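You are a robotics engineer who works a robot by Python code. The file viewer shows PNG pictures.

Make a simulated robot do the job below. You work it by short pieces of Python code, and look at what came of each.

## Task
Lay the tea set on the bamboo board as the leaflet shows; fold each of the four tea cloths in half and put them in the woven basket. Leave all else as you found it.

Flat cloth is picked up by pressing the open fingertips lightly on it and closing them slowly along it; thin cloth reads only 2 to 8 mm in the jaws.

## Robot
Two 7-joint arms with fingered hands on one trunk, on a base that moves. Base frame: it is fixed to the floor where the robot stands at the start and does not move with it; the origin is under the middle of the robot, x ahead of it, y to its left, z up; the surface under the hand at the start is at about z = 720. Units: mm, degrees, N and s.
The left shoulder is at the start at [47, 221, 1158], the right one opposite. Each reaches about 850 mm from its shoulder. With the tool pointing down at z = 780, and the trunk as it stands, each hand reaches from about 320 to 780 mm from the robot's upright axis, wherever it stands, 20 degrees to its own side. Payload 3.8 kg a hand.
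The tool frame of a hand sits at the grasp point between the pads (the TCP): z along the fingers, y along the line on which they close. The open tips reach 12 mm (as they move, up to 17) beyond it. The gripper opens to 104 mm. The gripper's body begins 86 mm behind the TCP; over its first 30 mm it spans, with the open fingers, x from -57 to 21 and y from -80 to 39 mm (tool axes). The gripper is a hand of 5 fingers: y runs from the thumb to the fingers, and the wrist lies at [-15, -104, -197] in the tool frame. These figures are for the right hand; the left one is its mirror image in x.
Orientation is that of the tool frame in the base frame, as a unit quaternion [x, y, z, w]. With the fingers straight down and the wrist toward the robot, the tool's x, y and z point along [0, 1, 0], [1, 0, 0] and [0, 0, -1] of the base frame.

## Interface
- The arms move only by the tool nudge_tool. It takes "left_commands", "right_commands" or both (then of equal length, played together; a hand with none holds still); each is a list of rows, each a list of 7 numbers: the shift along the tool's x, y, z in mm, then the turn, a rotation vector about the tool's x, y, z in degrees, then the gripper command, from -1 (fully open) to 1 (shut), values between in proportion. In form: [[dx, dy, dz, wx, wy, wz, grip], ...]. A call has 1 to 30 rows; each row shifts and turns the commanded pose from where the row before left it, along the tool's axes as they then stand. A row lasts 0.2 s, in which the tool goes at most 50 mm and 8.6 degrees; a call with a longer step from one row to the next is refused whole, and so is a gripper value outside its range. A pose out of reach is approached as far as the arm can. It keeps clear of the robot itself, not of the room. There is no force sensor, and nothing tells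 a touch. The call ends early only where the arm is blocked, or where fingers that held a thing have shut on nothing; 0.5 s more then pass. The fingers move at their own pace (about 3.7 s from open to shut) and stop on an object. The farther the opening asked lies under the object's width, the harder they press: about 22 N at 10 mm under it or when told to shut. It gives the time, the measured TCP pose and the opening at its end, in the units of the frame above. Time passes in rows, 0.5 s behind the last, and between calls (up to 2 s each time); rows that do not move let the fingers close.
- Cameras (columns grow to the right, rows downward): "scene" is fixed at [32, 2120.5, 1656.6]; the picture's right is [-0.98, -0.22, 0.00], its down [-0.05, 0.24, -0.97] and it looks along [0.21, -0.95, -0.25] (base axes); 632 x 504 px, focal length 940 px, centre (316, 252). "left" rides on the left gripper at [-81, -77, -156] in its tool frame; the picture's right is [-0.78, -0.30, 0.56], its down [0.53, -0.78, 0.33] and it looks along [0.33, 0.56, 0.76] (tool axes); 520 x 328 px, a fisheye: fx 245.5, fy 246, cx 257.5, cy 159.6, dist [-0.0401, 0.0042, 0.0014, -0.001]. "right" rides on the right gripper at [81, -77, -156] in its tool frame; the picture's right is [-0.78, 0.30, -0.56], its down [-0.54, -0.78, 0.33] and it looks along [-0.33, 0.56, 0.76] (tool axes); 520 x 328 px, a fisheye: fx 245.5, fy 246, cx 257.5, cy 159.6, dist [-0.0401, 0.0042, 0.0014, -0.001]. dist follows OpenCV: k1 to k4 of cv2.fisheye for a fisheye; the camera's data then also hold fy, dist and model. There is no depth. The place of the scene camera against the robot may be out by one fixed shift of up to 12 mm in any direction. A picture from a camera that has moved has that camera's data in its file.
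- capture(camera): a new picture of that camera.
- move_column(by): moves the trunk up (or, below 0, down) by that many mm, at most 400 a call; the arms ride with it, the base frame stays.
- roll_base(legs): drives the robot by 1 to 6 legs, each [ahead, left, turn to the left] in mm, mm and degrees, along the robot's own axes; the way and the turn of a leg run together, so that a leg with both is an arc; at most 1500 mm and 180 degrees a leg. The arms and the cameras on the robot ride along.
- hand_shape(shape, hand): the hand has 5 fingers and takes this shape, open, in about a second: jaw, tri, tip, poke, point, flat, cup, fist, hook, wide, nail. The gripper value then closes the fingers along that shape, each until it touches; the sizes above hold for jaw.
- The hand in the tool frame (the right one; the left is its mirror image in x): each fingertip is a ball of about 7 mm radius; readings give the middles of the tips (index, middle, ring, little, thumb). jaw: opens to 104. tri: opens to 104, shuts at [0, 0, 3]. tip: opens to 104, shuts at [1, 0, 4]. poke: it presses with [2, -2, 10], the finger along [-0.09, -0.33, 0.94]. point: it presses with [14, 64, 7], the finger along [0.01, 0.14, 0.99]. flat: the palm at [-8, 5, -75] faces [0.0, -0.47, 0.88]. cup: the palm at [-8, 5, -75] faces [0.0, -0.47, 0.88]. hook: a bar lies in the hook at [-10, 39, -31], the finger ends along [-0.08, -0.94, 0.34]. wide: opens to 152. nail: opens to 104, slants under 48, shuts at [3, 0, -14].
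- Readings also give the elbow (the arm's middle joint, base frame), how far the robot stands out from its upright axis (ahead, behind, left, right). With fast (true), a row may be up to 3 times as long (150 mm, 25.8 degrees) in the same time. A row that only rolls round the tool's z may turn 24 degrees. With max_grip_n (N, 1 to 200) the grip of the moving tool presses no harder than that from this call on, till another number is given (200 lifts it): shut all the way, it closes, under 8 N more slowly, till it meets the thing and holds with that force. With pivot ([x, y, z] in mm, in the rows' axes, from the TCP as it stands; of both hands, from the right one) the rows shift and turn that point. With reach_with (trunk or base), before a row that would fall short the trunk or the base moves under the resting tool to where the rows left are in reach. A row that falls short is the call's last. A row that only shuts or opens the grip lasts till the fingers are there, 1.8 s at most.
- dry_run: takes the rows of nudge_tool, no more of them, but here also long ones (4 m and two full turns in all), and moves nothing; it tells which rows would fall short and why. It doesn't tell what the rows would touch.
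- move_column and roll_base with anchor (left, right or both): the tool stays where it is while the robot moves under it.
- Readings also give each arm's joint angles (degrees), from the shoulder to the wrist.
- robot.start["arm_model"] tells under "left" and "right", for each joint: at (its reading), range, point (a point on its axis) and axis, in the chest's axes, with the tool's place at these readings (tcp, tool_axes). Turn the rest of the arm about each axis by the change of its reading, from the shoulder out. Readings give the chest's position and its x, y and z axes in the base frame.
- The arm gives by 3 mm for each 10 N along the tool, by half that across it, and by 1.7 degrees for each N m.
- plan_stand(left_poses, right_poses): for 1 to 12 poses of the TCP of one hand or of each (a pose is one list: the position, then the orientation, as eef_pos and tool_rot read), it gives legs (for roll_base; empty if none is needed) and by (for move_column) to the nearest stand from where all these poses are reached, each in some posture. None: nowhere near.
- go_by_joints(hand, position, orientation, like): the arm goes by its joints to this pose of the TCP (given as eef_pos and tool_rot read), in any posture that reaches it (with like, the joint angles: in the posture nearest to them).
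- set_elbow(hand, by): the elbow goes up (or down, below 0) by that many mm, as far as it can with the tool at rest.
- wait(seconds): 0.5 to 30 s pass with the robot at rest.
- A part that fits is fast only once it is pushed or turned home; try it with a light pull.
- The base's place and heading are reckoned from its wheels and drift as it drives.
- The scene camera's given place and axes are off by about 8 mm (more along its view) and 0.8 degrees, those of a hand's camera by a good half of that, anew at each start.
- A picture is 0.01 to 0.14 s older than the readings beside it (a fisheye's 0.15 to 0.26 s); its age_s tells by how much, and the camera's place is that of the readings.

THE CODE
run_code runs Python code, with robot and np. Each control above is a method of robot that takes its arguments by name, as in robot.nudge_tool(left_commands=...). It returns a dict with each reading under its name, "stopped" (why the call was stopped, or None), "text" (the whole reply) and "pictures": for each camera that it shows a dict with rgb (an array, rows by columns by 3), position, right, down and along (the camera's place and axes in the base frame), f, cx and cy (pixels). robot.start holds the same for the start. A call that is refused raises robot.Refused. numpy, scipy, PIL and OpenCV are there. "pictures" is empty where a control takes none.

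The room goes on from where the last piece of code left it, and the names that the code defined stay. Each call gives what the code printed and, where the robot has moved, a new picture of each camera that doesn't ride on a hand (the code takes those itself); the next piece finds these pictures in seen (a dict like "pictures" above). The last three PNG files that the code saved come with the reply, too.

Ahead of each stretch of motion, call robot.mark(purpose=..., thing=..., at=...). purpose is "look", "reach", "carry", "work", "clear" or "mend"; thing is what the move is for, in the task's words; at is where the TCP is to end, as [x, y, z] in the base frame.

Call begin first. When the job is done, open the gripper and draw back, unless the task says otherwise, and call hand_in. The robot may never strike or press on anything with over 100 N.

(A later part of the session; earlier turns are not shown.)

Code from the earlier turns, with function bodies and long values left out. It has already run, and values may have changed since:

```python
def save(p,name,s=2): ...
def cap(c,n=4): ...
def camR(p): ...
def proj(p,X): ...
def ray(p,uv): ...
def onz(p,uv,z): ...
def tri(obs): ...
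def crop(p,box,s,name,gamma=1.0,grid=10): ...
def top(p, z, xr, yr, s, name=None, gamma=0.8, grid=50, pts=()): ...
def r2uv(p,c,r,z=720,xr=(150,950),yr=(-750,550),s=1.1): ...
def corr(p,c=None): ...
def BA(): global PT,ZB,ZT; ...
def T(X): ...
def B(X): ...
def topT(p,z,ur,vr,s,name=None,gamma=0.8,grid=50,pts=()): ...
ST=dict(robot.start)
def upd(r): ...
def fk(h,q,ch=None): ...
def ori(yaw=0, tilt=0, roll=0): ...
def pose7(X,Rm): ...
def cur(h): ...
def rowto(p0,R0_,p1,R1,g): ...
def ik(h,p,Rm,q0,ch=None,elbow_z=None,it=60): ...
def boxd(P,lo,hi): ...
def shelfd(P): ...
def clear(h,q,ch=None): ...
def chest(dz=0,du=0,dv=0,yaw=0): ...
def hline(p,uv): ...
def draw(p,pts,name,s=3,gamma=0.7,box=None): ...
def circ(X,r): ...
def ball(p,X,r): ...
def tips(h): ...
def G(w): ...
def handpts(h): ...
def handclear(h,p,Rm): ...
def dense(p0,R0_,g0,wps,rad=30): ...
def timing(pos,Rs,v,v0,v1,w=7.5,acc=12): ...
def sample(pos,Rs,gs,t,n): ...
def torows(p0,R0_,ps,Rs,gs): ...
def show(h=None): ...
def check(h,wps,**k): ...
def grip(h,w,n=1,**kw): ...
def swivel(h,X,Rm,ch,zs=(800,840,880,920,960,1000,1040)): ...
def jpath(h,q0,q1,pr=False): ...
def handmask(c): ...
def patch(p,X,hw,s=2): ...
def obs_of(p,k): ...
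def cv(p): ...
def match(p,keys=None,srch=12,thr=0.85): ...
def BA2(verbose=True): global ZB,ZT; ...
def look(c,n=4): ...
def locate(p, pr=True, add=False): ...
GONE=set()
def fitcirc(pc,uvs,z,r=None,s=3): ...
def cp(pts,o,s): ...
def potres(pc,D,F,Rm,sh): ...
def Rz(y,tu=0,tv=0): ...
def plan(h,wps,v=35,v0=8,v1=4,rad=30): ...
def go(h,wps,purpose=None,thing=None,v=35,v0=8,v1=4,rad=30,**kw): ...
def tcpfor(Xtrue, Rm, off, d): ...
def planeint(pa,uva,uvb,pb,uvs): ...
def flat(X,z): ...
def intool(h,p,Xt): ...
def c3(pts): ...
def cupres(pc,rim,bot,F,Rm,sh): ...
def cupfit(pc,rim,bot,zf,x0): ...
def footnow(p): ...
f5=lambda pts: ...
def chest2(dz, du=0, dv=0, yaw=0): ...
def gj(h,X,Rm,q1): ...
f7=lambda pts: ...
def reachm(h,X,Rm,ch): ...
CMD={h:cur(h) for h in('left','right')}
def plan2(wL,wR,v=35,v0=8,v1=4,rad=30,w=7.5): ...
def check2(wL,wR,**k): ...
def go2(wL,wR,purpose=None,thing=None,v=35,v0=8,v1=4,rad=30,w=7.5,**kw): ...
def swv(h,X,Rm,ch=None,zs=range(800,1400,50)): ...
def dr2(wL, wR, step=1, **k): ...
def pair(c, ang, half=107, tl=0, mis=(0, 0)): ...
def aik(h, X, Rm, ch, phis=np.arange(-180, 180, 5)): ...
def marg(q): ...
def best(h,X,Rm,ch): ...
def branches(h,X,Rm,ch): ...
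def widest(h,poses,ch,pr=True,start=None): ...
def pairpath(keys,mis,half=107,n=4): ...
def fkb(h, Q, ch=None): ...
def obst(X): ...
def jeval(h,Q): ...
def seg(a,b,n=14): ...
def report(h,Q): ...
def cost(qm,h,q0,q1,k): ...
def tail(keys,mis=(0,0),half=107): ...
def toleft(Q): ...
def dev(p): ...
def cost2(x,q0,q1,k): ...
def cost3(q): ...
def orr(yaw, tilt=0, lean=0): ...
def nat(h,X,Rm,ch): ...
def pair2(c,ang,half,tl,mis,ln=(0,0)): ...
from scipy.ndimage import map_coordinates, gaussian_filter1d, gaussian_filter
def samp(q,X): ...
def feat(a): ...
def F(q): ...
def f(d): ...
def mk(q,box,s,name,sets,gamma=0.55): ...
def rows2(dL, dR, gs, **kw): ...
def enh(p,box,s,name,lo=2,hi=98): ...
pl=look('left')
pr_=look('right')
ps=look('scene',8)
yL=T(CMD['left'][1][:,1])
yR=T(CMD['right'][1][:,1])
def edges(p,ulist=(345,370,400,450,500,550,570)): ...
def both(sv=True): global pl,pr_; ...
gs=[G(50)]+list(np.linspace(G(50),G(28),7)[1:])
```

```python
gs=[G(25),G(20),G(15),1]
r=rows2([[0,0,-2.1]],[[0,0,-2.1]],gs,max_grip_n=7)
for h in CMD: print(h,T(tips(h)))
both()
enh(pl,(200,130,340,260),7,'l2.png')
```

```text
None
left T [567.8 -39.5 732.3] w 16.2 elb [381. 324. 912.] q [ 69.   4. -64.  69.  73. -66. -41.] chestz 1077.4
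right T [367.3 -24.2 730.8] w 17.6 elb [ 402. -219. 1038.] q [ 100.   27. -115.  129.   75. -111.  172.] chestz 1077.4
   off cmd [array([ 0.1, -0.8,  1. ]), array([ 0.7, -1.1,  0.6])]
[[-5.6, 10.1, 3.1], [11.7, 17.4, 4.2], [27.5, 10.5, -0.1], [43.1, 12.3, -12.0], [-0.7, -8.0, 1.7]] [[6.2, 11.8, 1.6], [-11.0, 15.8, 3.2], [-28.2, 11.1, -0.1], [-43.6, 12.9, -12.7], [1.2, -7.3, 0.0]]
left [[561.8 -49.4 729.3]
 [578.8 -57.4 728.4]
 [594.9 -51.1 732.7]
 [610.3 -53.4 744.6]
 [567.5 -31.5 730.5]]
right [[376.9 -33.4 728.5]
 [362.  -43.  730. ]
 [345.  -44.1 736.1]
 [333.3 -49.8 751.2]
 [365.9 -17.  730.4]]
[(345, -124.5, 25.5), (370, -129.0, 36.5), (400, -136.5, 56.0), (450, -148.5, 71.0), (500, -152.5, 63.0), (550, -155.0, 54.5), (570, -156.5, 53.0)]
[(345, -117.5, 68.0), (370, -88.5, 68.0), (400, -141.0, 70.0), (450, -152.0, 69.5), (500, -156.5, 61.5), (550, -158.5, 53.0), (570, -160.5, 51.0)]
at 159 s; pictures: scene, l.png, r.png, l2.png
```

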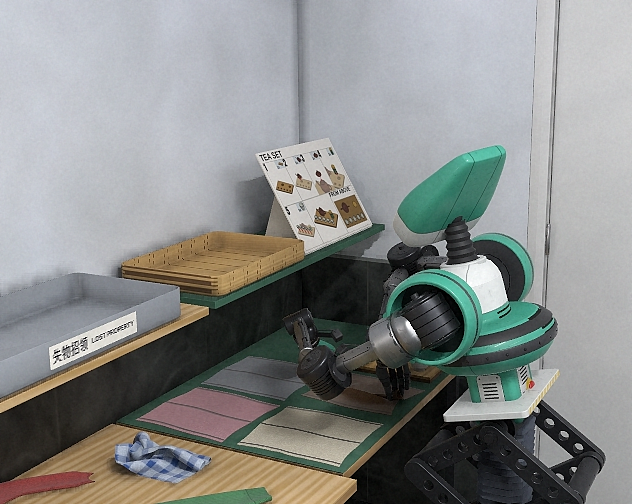

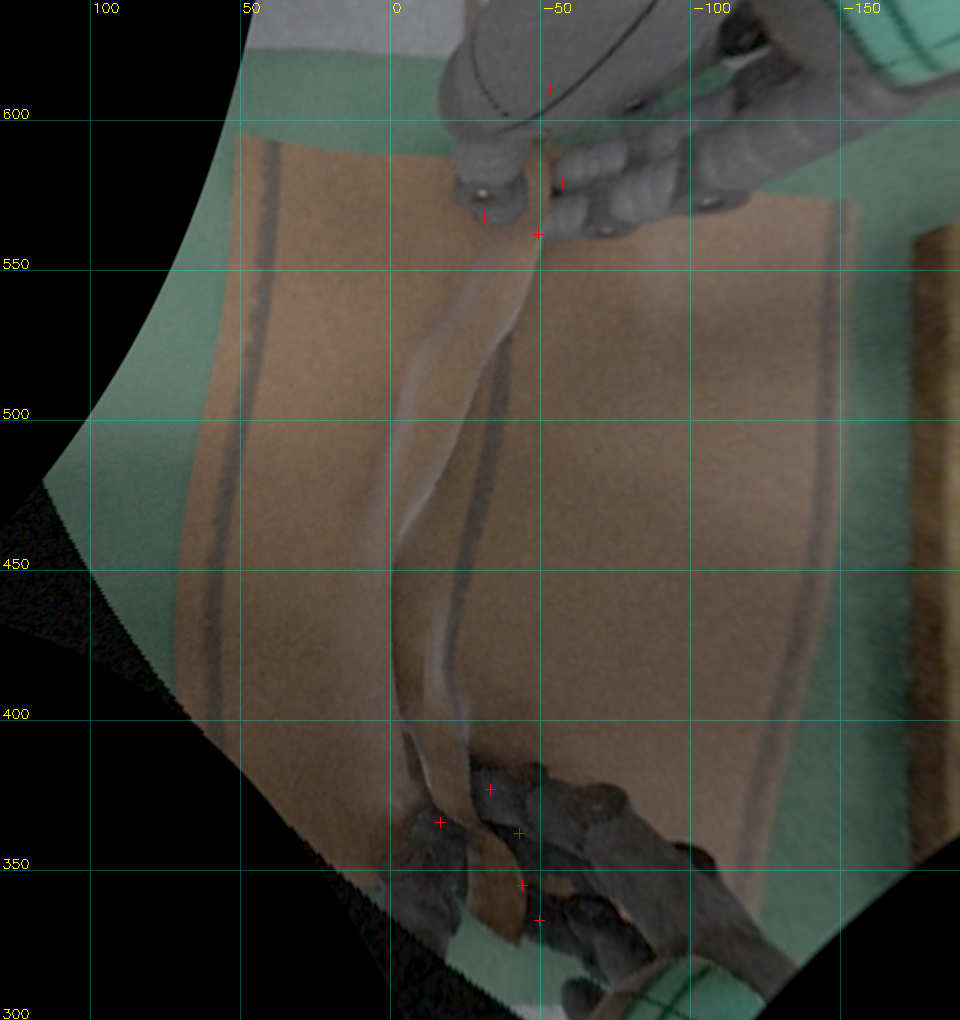

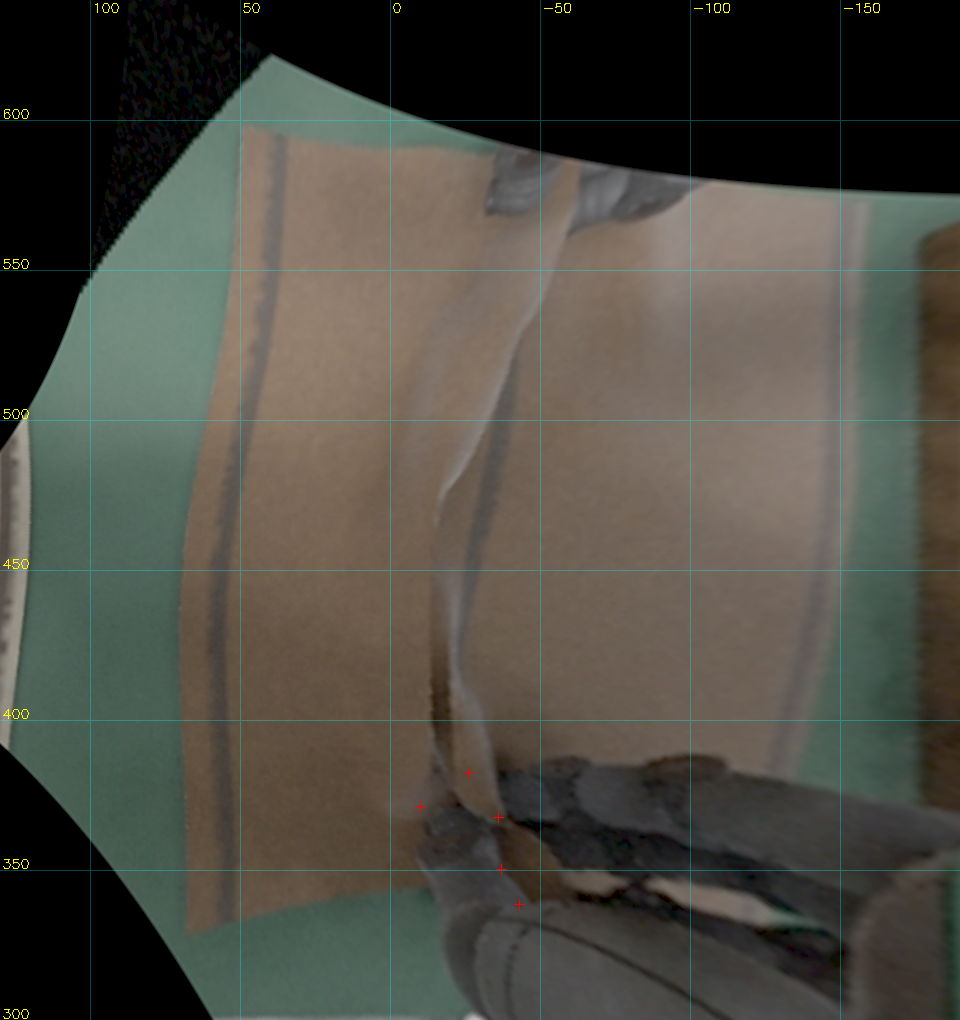

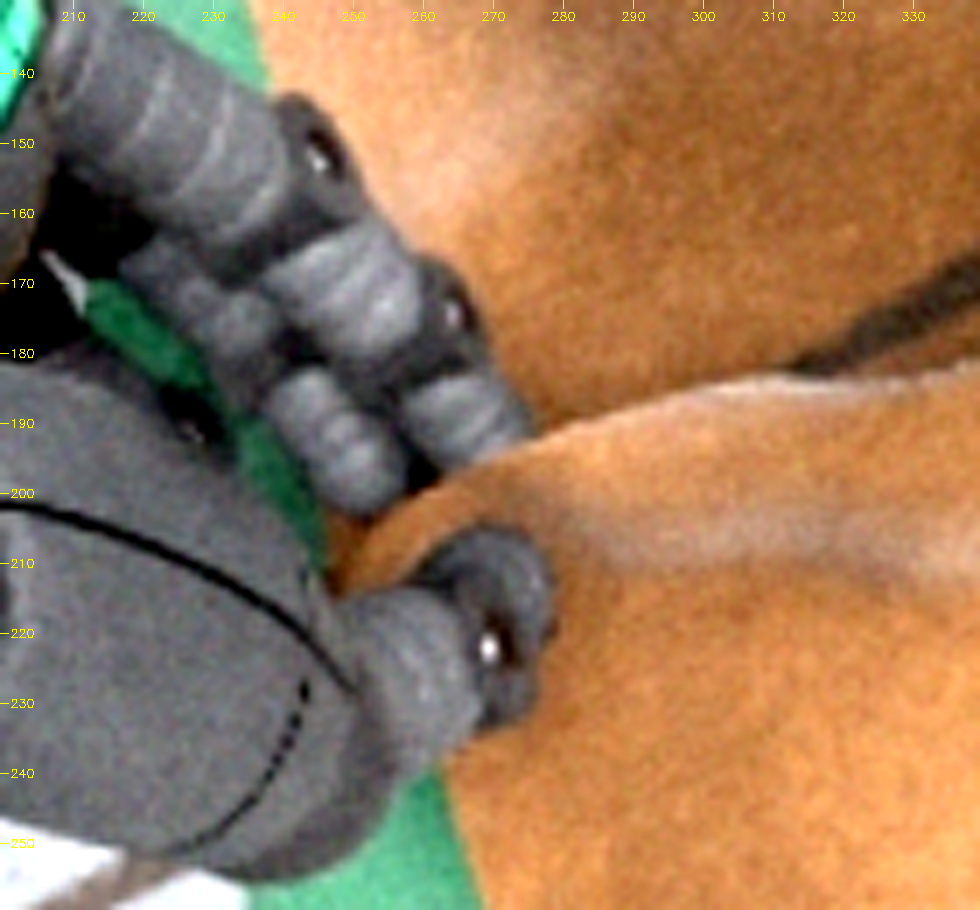

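```python
robot.mark(purpose='mend',thing='brown tea cloth',at=[float(x) for x in CMD['right'][0]+B([0,-20,0])])
r=rows2([[0,-2,2.6],[0,-4.5,0],[0,-4,0]],[[0,-2,2.4],[0,-5,0],[0,-4.5,0]],[G(12),G(19),G(25),G(25)])
for h in CMD: print(h,T(tips(h)))
both()
enh(pl,(200,130,340,260),7,'l2.png')
```

```text
None
left T [568.  -48.4 733.5] w 24.8 elb [383. 315. 914.] q [ 70.   2. -64.  68.  72. -66. -40.] chestz 1076.6
right T [366.7 -34.9 733. ] w 25.2 elb [ 402. -224. 1057.] q [ 104.   28. -119.  130.   77. -108.  172.] chestz 1076.6
   off cmd [array([ 0.2,  0.8, -0.4]), array([ 0.1, -0.2,  0.4])]
[[-6.1, 18.7, 4.5], [10.6, 20.3, 4.3], [28.2, 19.5, -0.2], [42.2, 21.1, -13.2], [-0.1, -19.9, 2.5]] [[6.2, 19.7, 3.8], [-11.4, 20.0, 4.2], [-28.4, 20.5, -0.1], [-43.3, 21.9, -11.9], [0.1, -20.0, 1.0]]
left [[561.1 -66.9 729.2]
 [577.7 -69.1 729.4]
 [595.3 -69.  733.9]
 [609.2 -71.1 747. ]
 [568.7 -28.5 730.8]]
right [[378.6 -51.6 728.7]
 [362.4 -57.8 731.3]
 [347.4 -63.6 738.5]
 [335.9 -69.  752.7]
 [359.7 -16.2 731.5]]
[(345, -128.5, 20.5), (370, -129.5, 29.0), (400, -137.0, 56.0), (450, -149.5, 69.5), (500, -154.0, 62.0), (550, -156.0, 53.0), (570, -158.5, 51.5)]
[(345, -129.0, 67.0), (370, -116.0, 67.0), (400, -140.0, 69.0), (450, -152.5, 68.5), (500, -156.5, 60.5), (550, -159.0, 52.0), (570, -160.5, 50.5)]
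at 160 s; pictures: scene, l.png, r.png, l2.png
```

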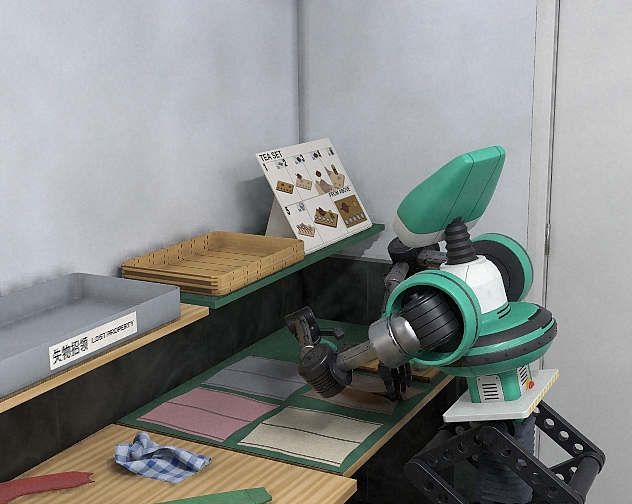

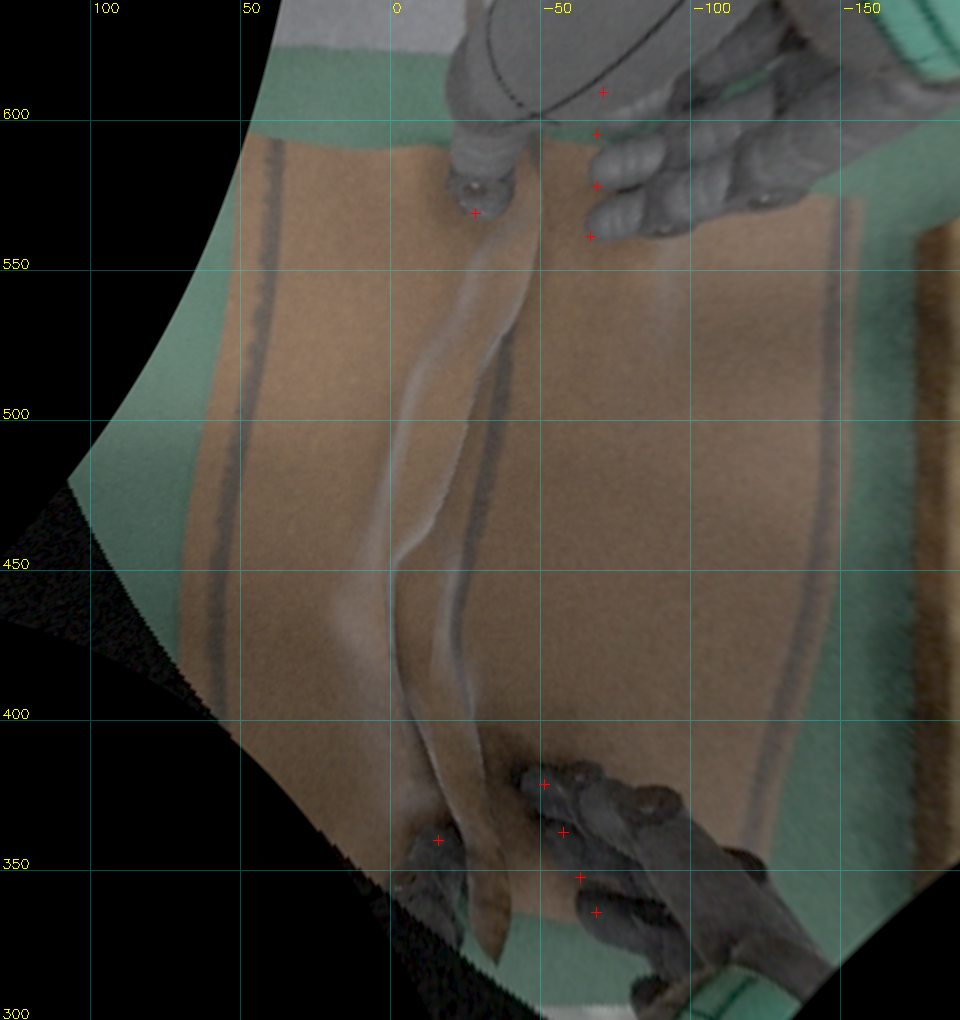

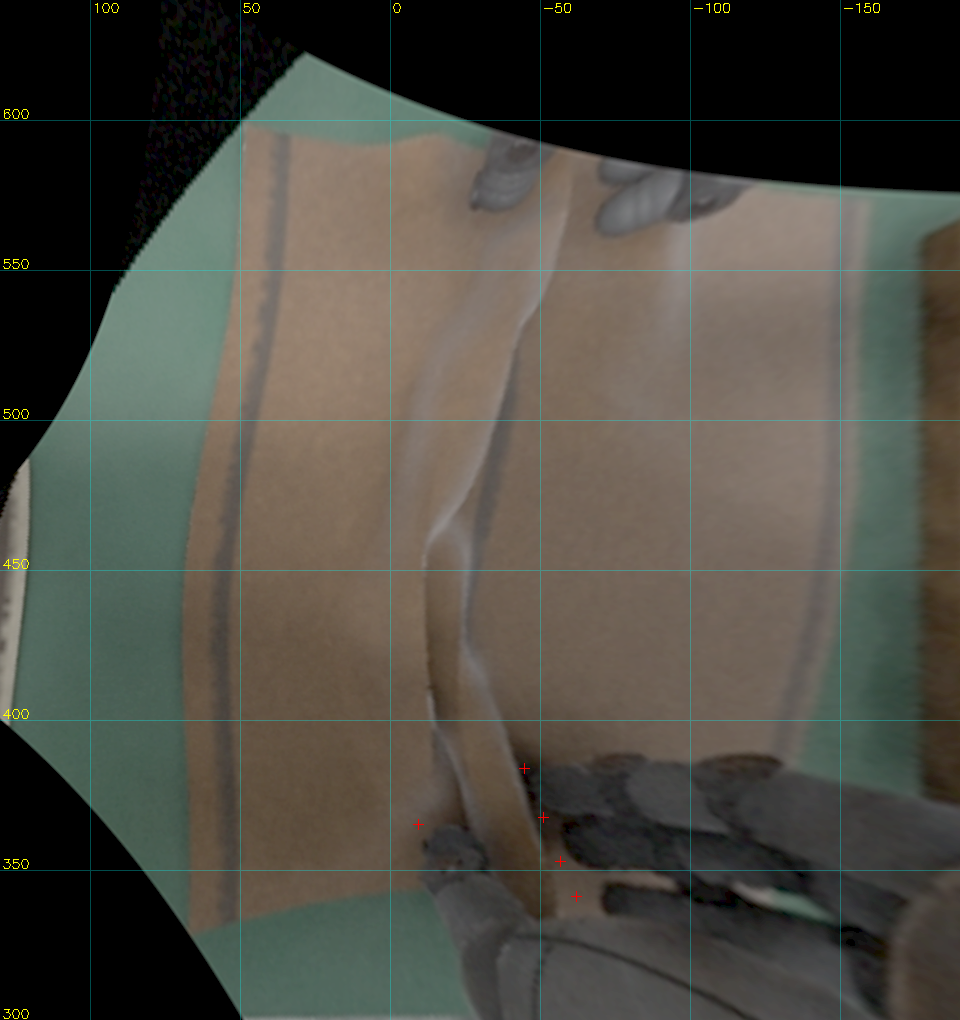

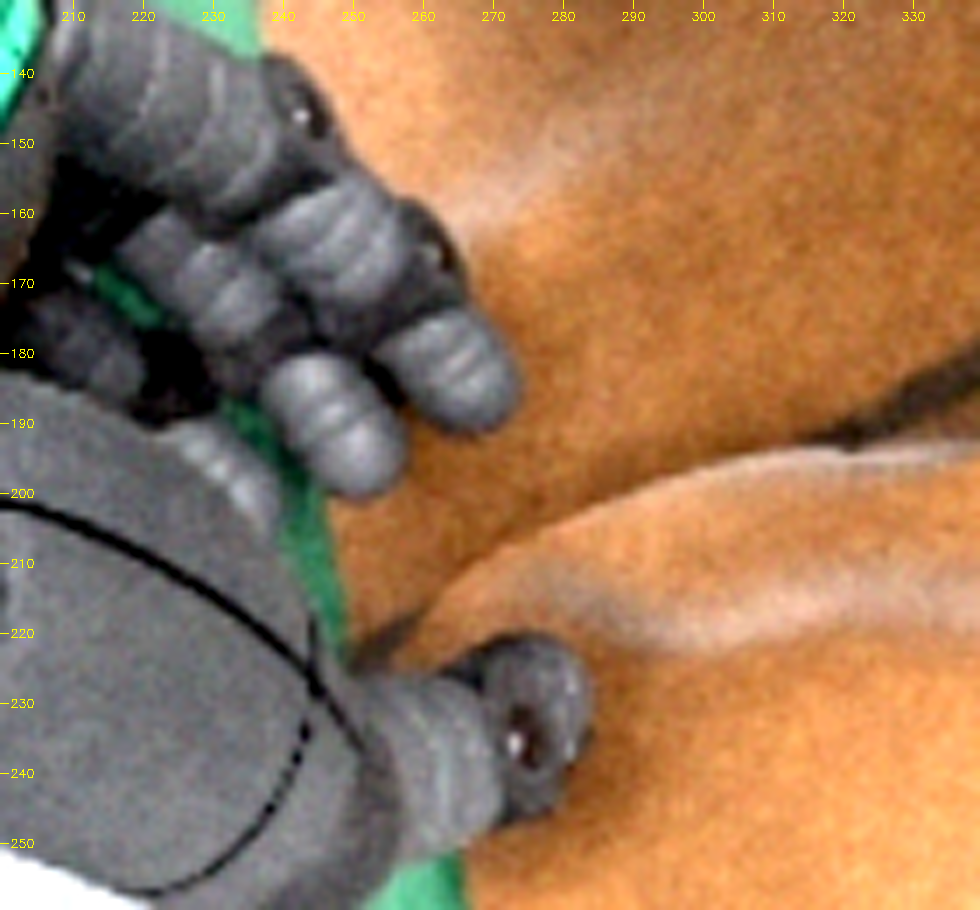

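```python
robot.mark(purpose='reach',thing='brown tea cloth',at=[float(x) for x in CMD['right'][0]+B([0,-12,-1])])
r=rows2([[0,-2.5,-1.2],[0,-2.5,0],[0,-2.5,0],[0,-2.5,0],[0,-2.5,0]],[[0,-2.5,-1.2],[0,-2.5,0],[0,-2.5,0],[0,-2.5,0],[0,-2,0]],[G(21),G(17),G(13),1,1,1,1],max_grip_n=8)
for h in CMD: print(h,T(tips(h)))
both()
enh(pl,(200,130,340,260),7,'l2.png')
```

```text
None
left T [567.9 -60.6 733.2] w 11.9 elb [383. 303. 917.] q [ 70.  -0. -64.  65.  72. -66. -41.] chestz 1076.6
right T [367.5 -46.3 732.6] w 0.0 elb [ 397. -235. 1059.] q [ 105.   30. -120.  132.   75. -107.  171.] chestz 1076.6
   off cmd [array([0.1, 1.1, 0.5]), array([0.9, 0.4, 1.2])]
[[-6.6, 8.9, 3.1], [10.8, 11.2, 3.6], [27.8, 8.7, -0.3], [42.8, 10.2, -12.0], [-0.7, -6.8, -0.5]] [[5.5, 0.5, 3.9], [-10.4, 0.8, 3.8], [-27.7, -0.9, -0.2], [-43.3, 1.8, -12.6], [0.6, -15.5, 2.9]]
left [[560.9 -69.3 730.2]
 [578.2 -72.3 729.7]
 [595.3 -70.5 733.6]
 [610.2 -72.5 745.4]
 [567.4 -53.8 733.6]]
right [[372.2 -45.2 727.8]
 [357.5 -50.8 730.7]
 [341.6 -54.7 737.6]
 [329.9 -61.4 752.5]
 [362.3 -31.8 729.3]]
[(345, -122.5, 20.5), (370, -127.5, 20.5), (400, -136.0, 46.0), (450, -149.0, 55.0), (500, -154.0, 45.0), (550, -156.5, 33.5), (570, -158.5, 30.0)]
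[(345, -70.5, 55.0), (370, -157.5, 54.0), (400, -139.5, 54.5), (450, -151.5, 53.5), (500, -156.5, 44.0), (550, -158.5, 32.0), (570, -160.5, 29.0)]
at 163 s; pictures: scene, l.png, r.png, l2.png
```

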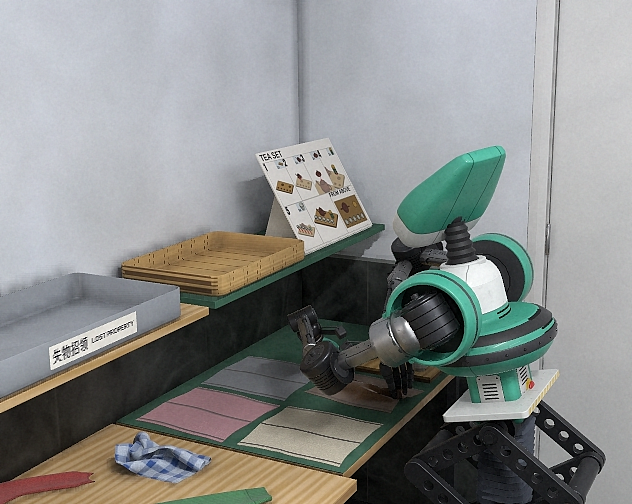

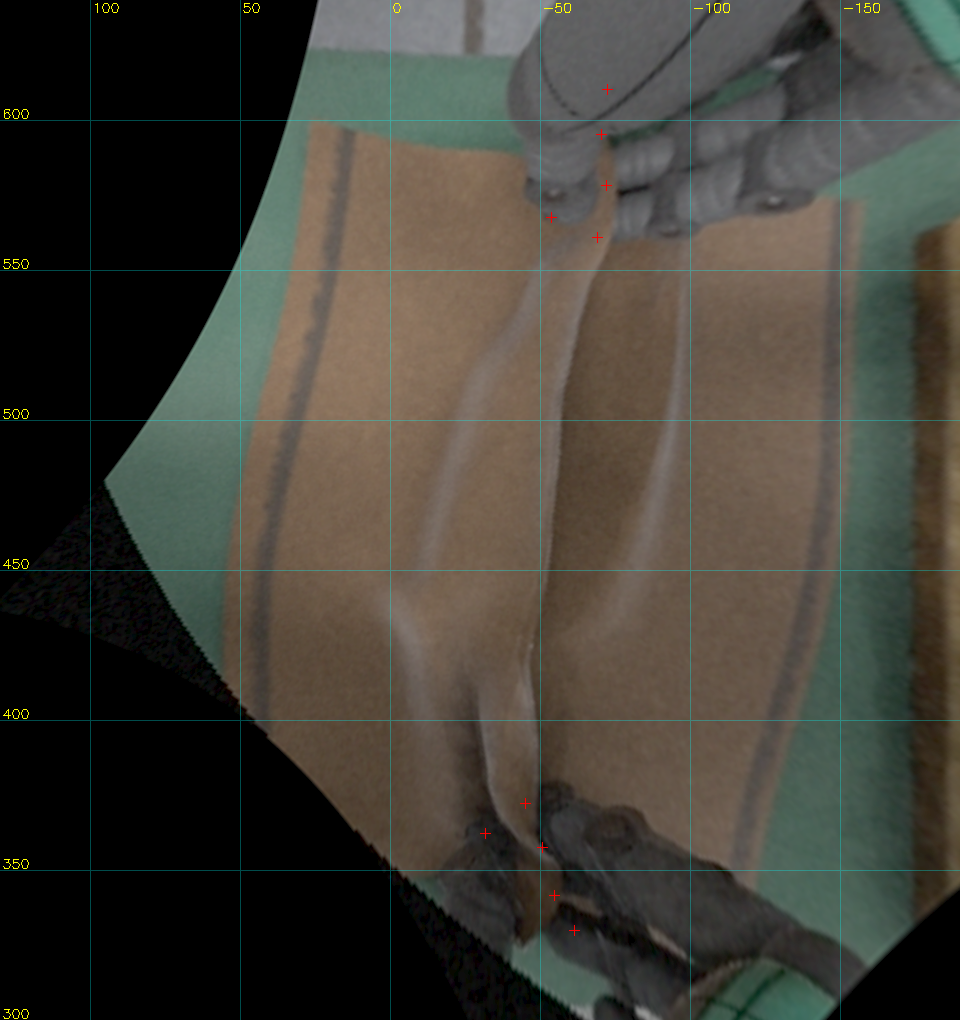

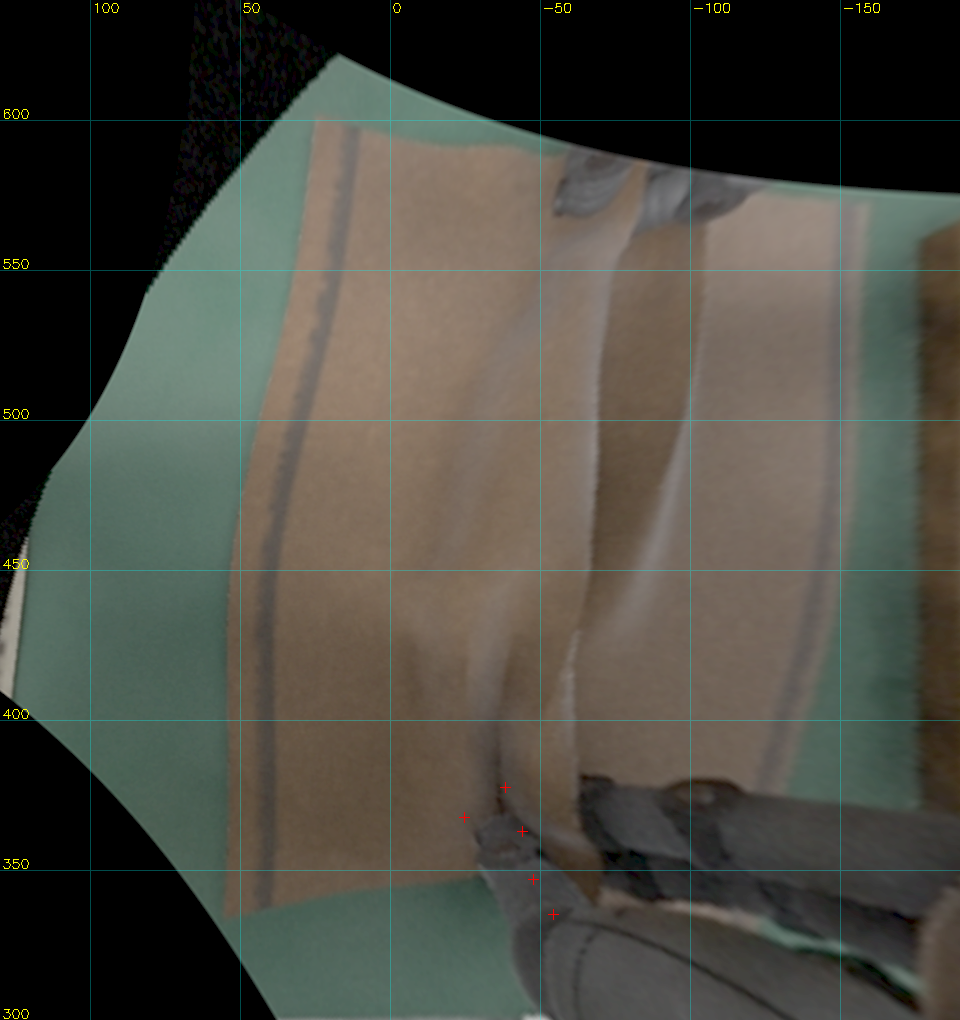

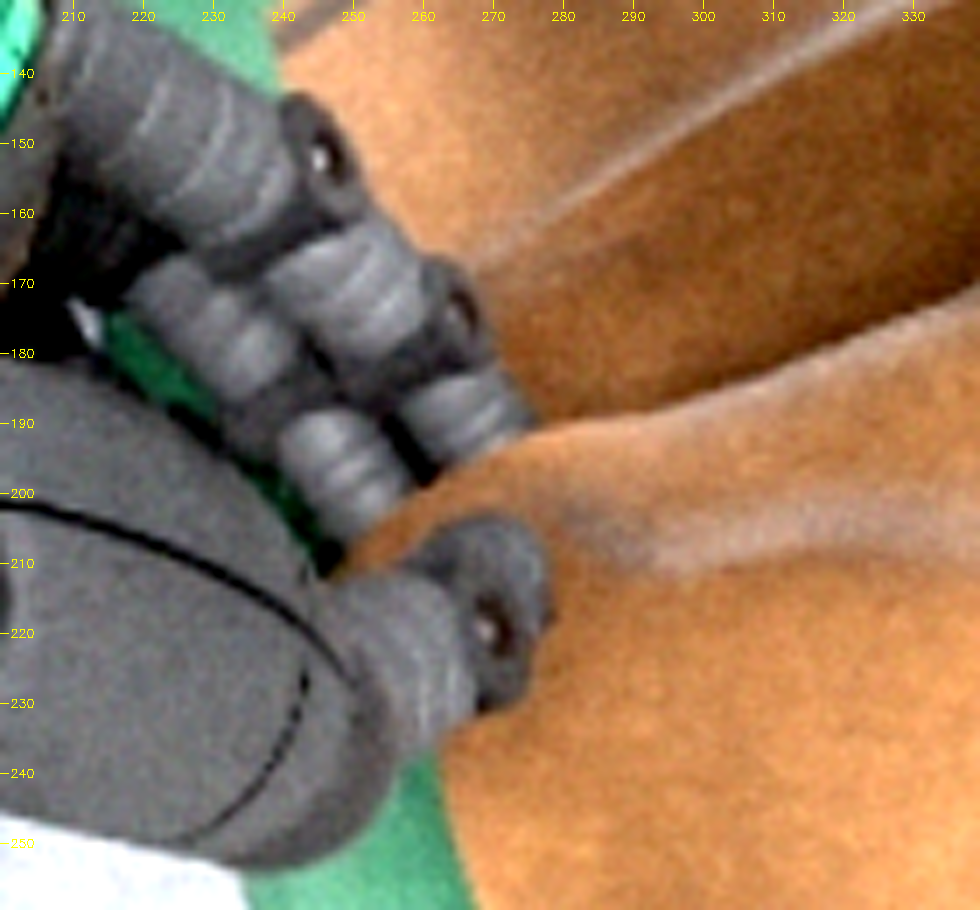

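```python
GONE|={'bBL','bBR','bTL','bTR','bMB','bMT'}
go2([([568,-60,765],None,1)],[([367,-46,765],None,1)],'work','brown tea cloth',v=6,v0=3,v1=3,max_grip_n=10)
print(ST['left_fingertips'],ST['right_fingertips'])
pl=look('left'); pr_=look('right'); ps=look('scene')
enh(pl,(150,20,520,328),3,'l.png'); crop(pr_,(60,0,400,328),3,'r.png',0.55); enh(ps,(270,320,440,430),7,'s.png')
```

```text
left T [568.7 -59.3 764.9] w 7.9 elb [390. 308. 927.] q [ 72.   0. -63.  68.  73. -69. -38.] chestz 1076.5
right T [367.6 -45.9 765.1] w 0.0 elb [ 398. -228. 1106.] q [ 115.   29. -121.  134.   84. -104.  172.] chestz 1076.5
   off cmd [array([ 0.7,  0.7, -0.1]), array([0.6, 0.1, 0.1])]
[[-6.6, 8.9, 3.1], [10.5, 8.8, 3.1], [28.1, 4.8, 0.1], [43.0, 7.9, -12.0], [-1.1, -4.5, 1.4]] [[7.4, 1.8, 3.7], [-11.0, 2.3, 2.6], [-27.7, -0.9, -0.2], [-43.3, 1.8, -12.6], [-1.0, -10.7, 2.8]]
at 164 s; pictures: scene, l.png, r.png, s.png
```

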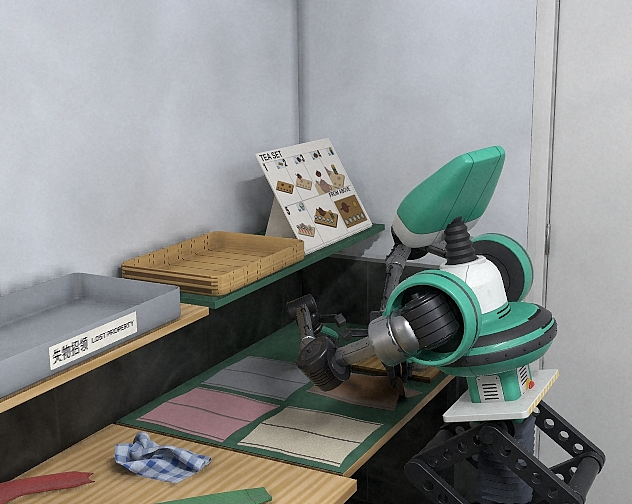

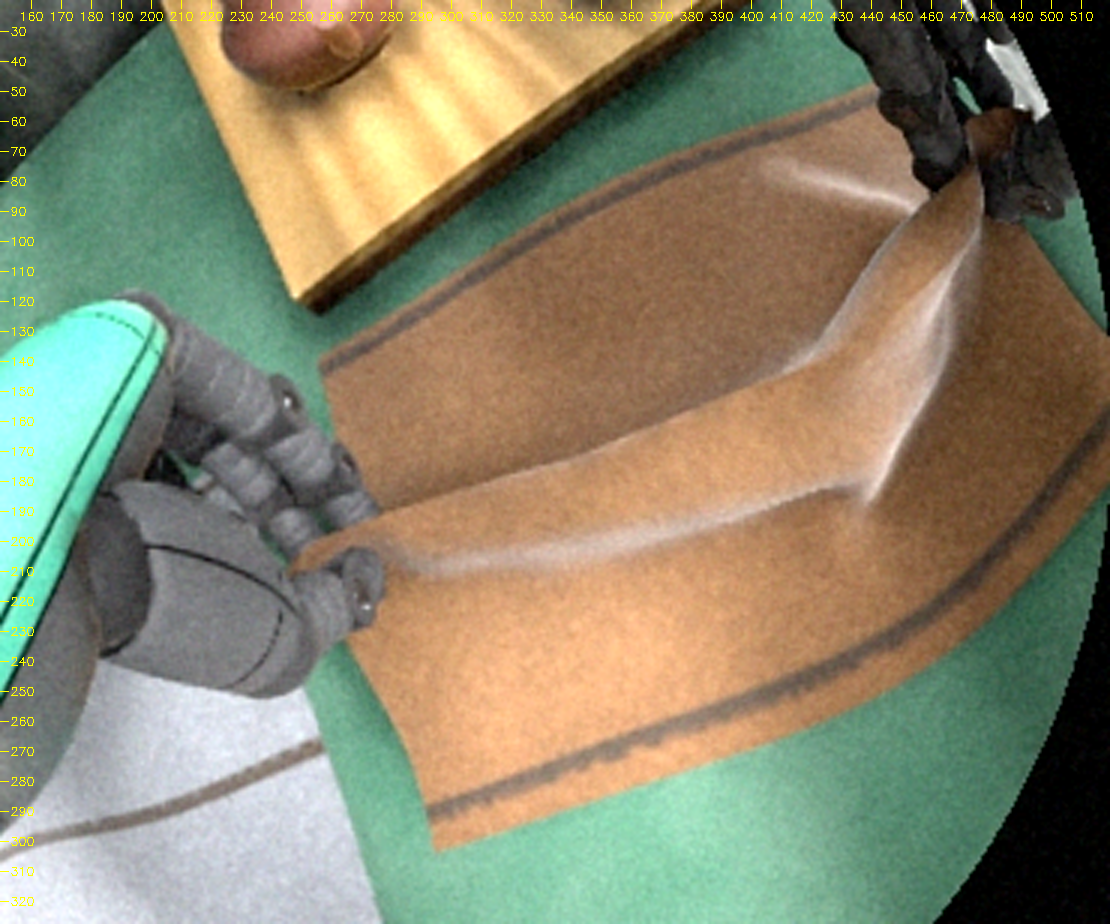

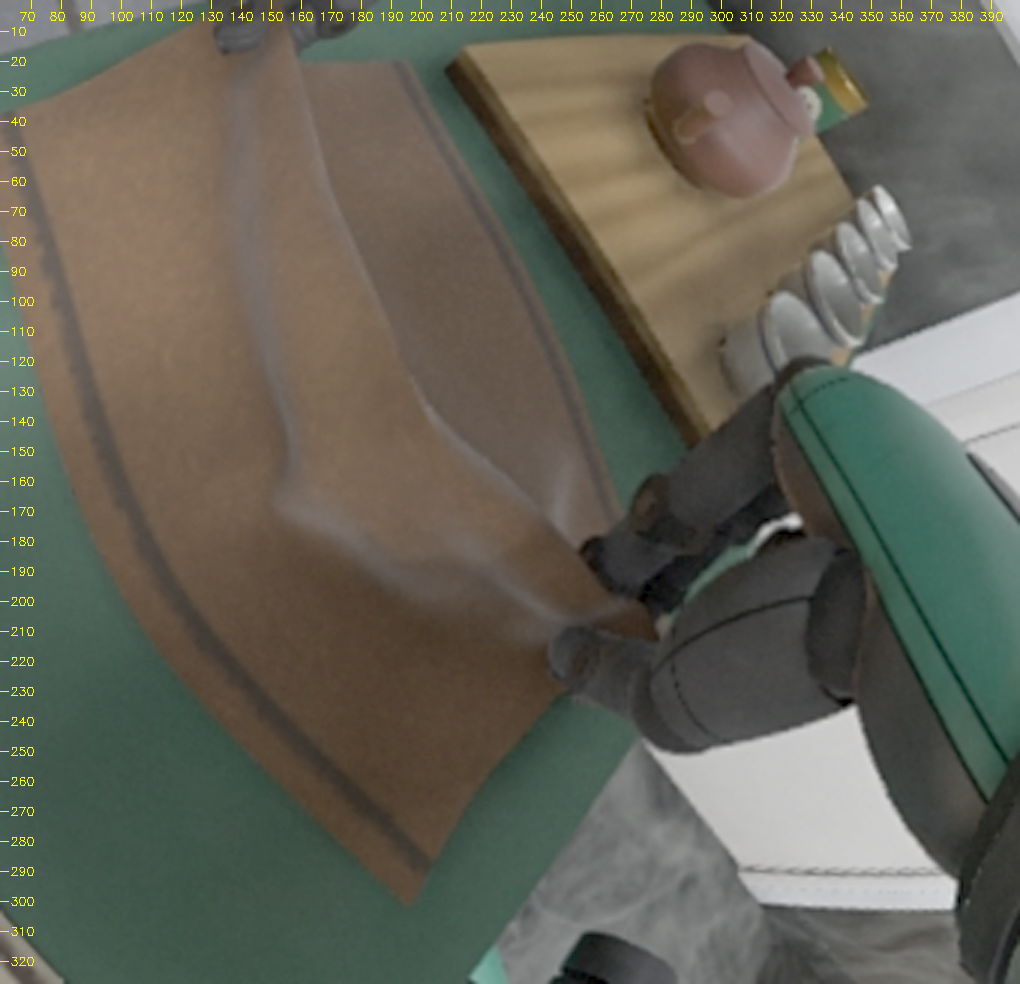

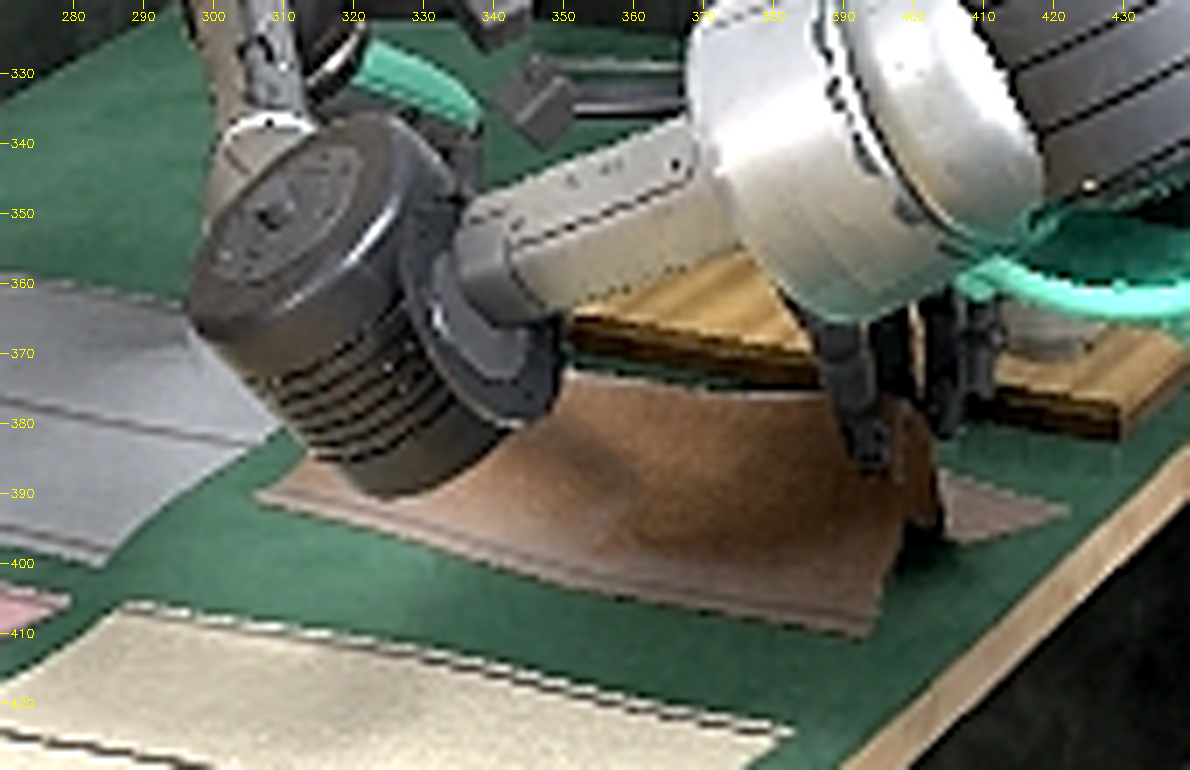

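```python
both()
def pk(keys,half=100,mis=(0,22),ln=(0,10)):
    pp=[pair2(k[0],k[1],half,k[2],k[3] if len(k)>3 else mis,k[4] if len(k)>4 else ln) for k in keys]
    return [p[0] for p in pp],[p[1] for p in pp]
keys=[([469,-45,805],-93,0),([478,-10,860],-88,0),([505,55,875],-60,0),([530,105,895],-30,0),([548,140,960],0,0),([548,150,1130],0,10),([560,160,1240],0,30),([865,160,1225],0,40),([795,160,1075],0,15)]
dr2(*pk(keys))
print(check2(*pk(keys[:4]),v=22))
```

```text
[(345, -113.5, 20.5), (370, -120.5, 38.0), (400, -132.0, 43.0), (450, -146.5, 43.5), (500, -153.0, 34.5), (550, -158.5, 24.5), (570, -160.0, 22.0)]
[(345, -94.5, 41.0), (370, -123.0, 41.5), (400, -134.5, 42.5), (450, -148.5, 43.0), (500, -154.5, 33.5), (550, -160.5, 23.5), (570, -163.0, 21.0)]
['every row is in reach']
16 rows; clear [array([-28., 457.]), array([115., 462.])]
['every row is in reach']
True
at 164 s; pictures: scene, l.png, r.png
```

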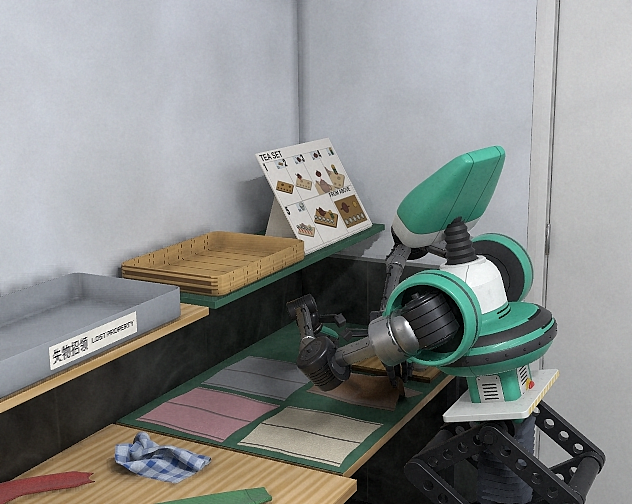

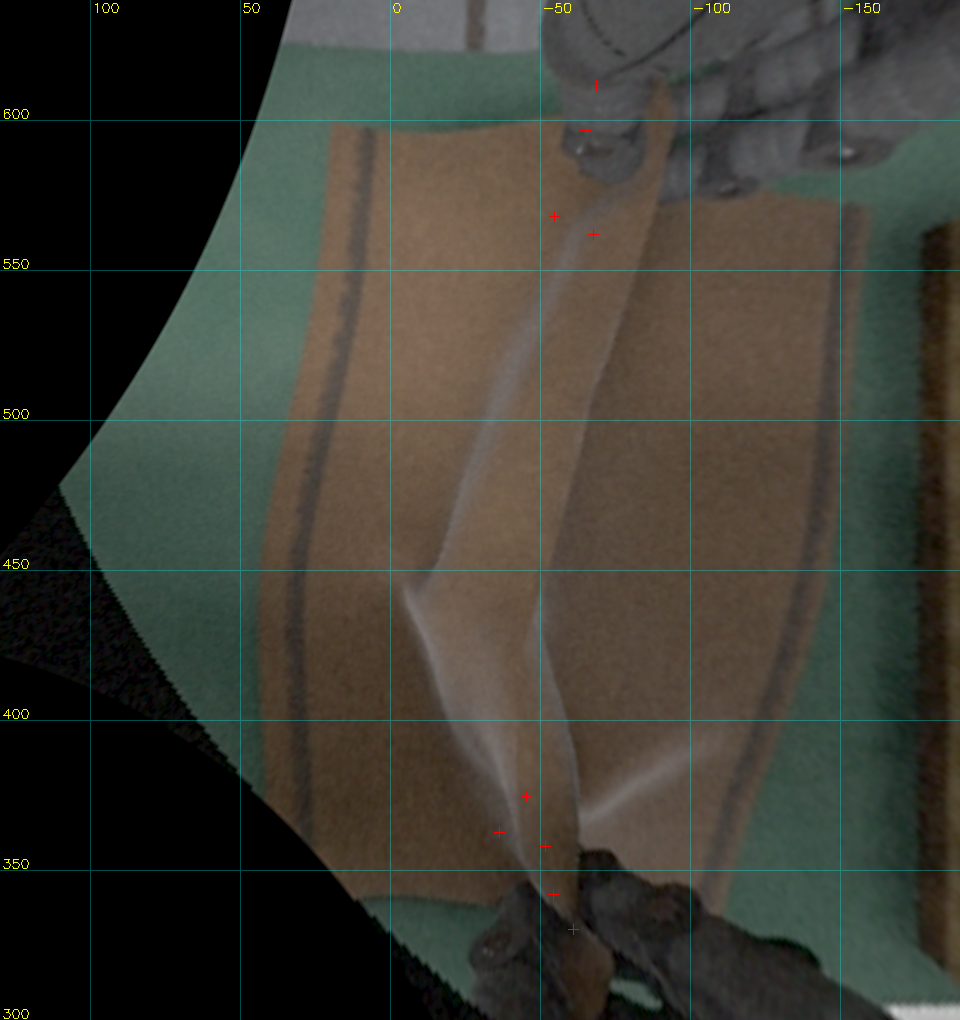

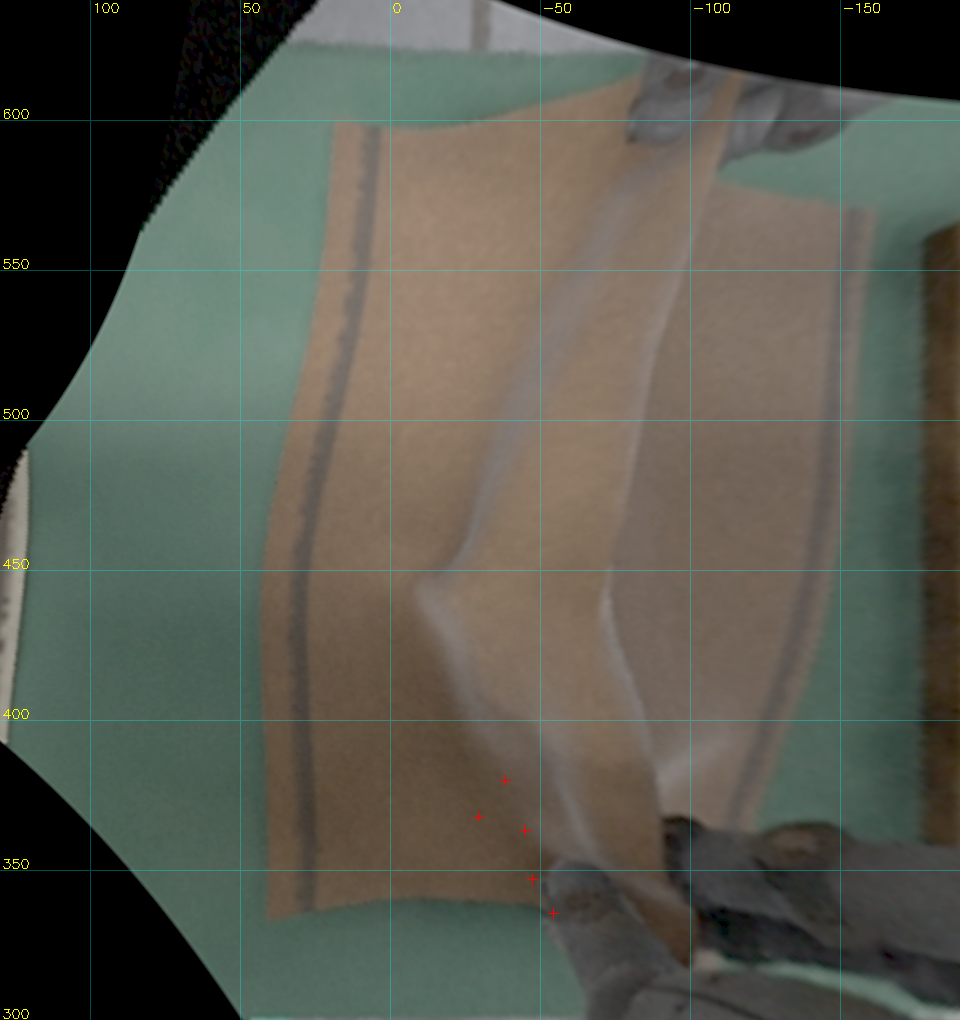

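```python
keys=[([466,-42,785],-88,0),([466,-20,808],-70,0),([470,10,838],-50,0),([490,60,880],-25,0),([525,120,940],0,0)]
print(check2(*pk(keys),v=22))
rest=[([548,150,1130],0,10),([560,160,1240],0,30),([865,160,1225],0,40),([795,160,1075],0,15)]
dr2(*pk(keys+rest))
for k in keys+rest:
    a,b=pk([k]); print(k,handclear('left',B(a[0][0]),a[0][1]),handclear('right',B(b[0][0]),b[0][1]))
```

```text
17 rows; clear [array([ 27., 465.]), array([ 47., 449.])]
['right hand would fall short: row 4, 5, 6, 7, 8 (row 4: joint 4 at its end (1 is at the shoulder); short by 4.0 mm and 2.0 degrees; the last pose is in reach with the trunk moved by -50.0 mm; with reach_with the robot looks for a place from which the rows are in reach)']
False
['right hand would fall short: row 2, 3, 4, 5 (row 2: joint 4 at its end (1 is at the shoulder); short by 4.0 mm and 3.0 degrees; another posture of the arm reaches the last pose; with reach_with the robot looks for a place from which the rows are in reach)']
([466, -42, 785], -88, 0) (np.float64(32.0), np.float64(476.0)) (np.float64(201.0), np.float64(459.0))
([466, -20, 808], -70, 0) (np.float64(31.0), np.float64(529.0)) (np.float64(219.0), np.float64(448.0))
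([470, 10, 838], -50, 0) (np.float64(72.0), np.float64(596.0)) (np.float64(214.0), np.float64(455.0))
([490, 60, 880], -25, 0) (np.float64(76.0), np.float64(673.0)) (np.float64(151.0), np.float64(498.0))
([525, 120, 940], 0, 0) (np.float64(58.0), np.float64(702.0)) (np.float64(47.0), np.float64(520.0))
([548, 150, 1130], 0, 10) (np.float64(33.0), np.float64(732.0)) (np.float64(34.0), np.float64(537.0))
([560, 160, 1240], 0, 30) (np.float64(152.0), np.float64(742.0)) (np.float64(149.0), np.float64(527.0))
([865, 160, 1225], 0, 40) (np.float64(70.0), np.float64(742.0)) (np.float64(70.0), np.float64(520.0))
([795, 160, 1075], 0, 15) (np.float64(-9.0), np.float64(742.0)) (np.float64(-9.0), np.float64(541.0))
at 164 s; pictures: scene
```

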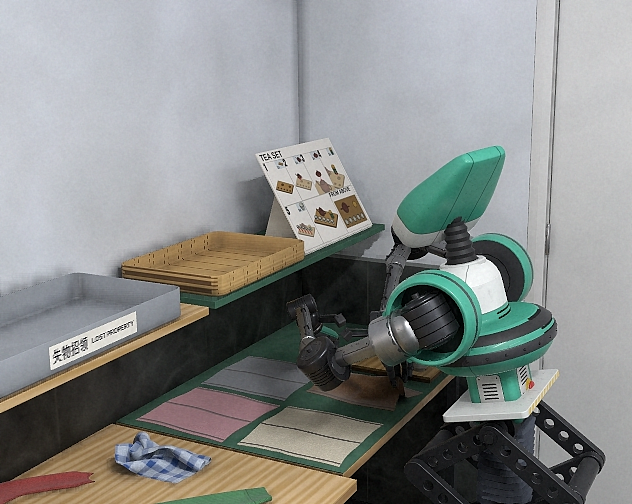

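```python
def wr(X_,Rm,h='right'): return np.array(X_)+T(Rm@np.array([-15 if h=='right' else 15,-104,-197]))
SR=np.array([131,-106,1070])
for keys in ([([470,-35,785],-90,0),([482,0,808],-72,0),([492,40,838],-52,0),([510,90,880],-27,0),([535,130,940],0,0)],
             [([472,-35,785],-90,0),([485,0,805],-72,0),([500,45,835],-50,0),([520,95,875],-25,0),([540,135,940],0,0)]):
    a,b=pk(keys); print([np.linalg.norm(wr(*x)-SR).round() for x in b],[handclear('left',B(x[0]),x[1])[0] for x in a])
    print(check2(a,b,v=22)); dr2(*pk(keys+rest))
print(np.linalg.norm(wr(T(cur('right')[0]),cur('right')[1])-SR))
```

```text
[np.float64(293.0), np.float64(272.0), np.float64(256.0), np.float64(268.0), np.float64(328.0)] [np.float64(32.0), np.float64(17.0), np.float64(44.0), np.float64(66.0), np.float64(48.0)]
18 rows; clear [array([ 17., 465.]), array([ 38., 465.])]
['every row is in reach']
True
['every row is in reach']
[np.float64(295.0), np.float64(275.0), np.float64(262.0), np.float64(279.0), np.float64(335.0)] [np.float64(32.0), np.float64(18.0), np.float64(43.0), np.float64(66.0), np.float64(44.0)]
18 rows; clear [array([ 17., 465.]), array([ 33., 465.])]
['every row is in reach']
True
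['every row is in reach']
296.40016328075166
at 164 s; pictures: scene
```

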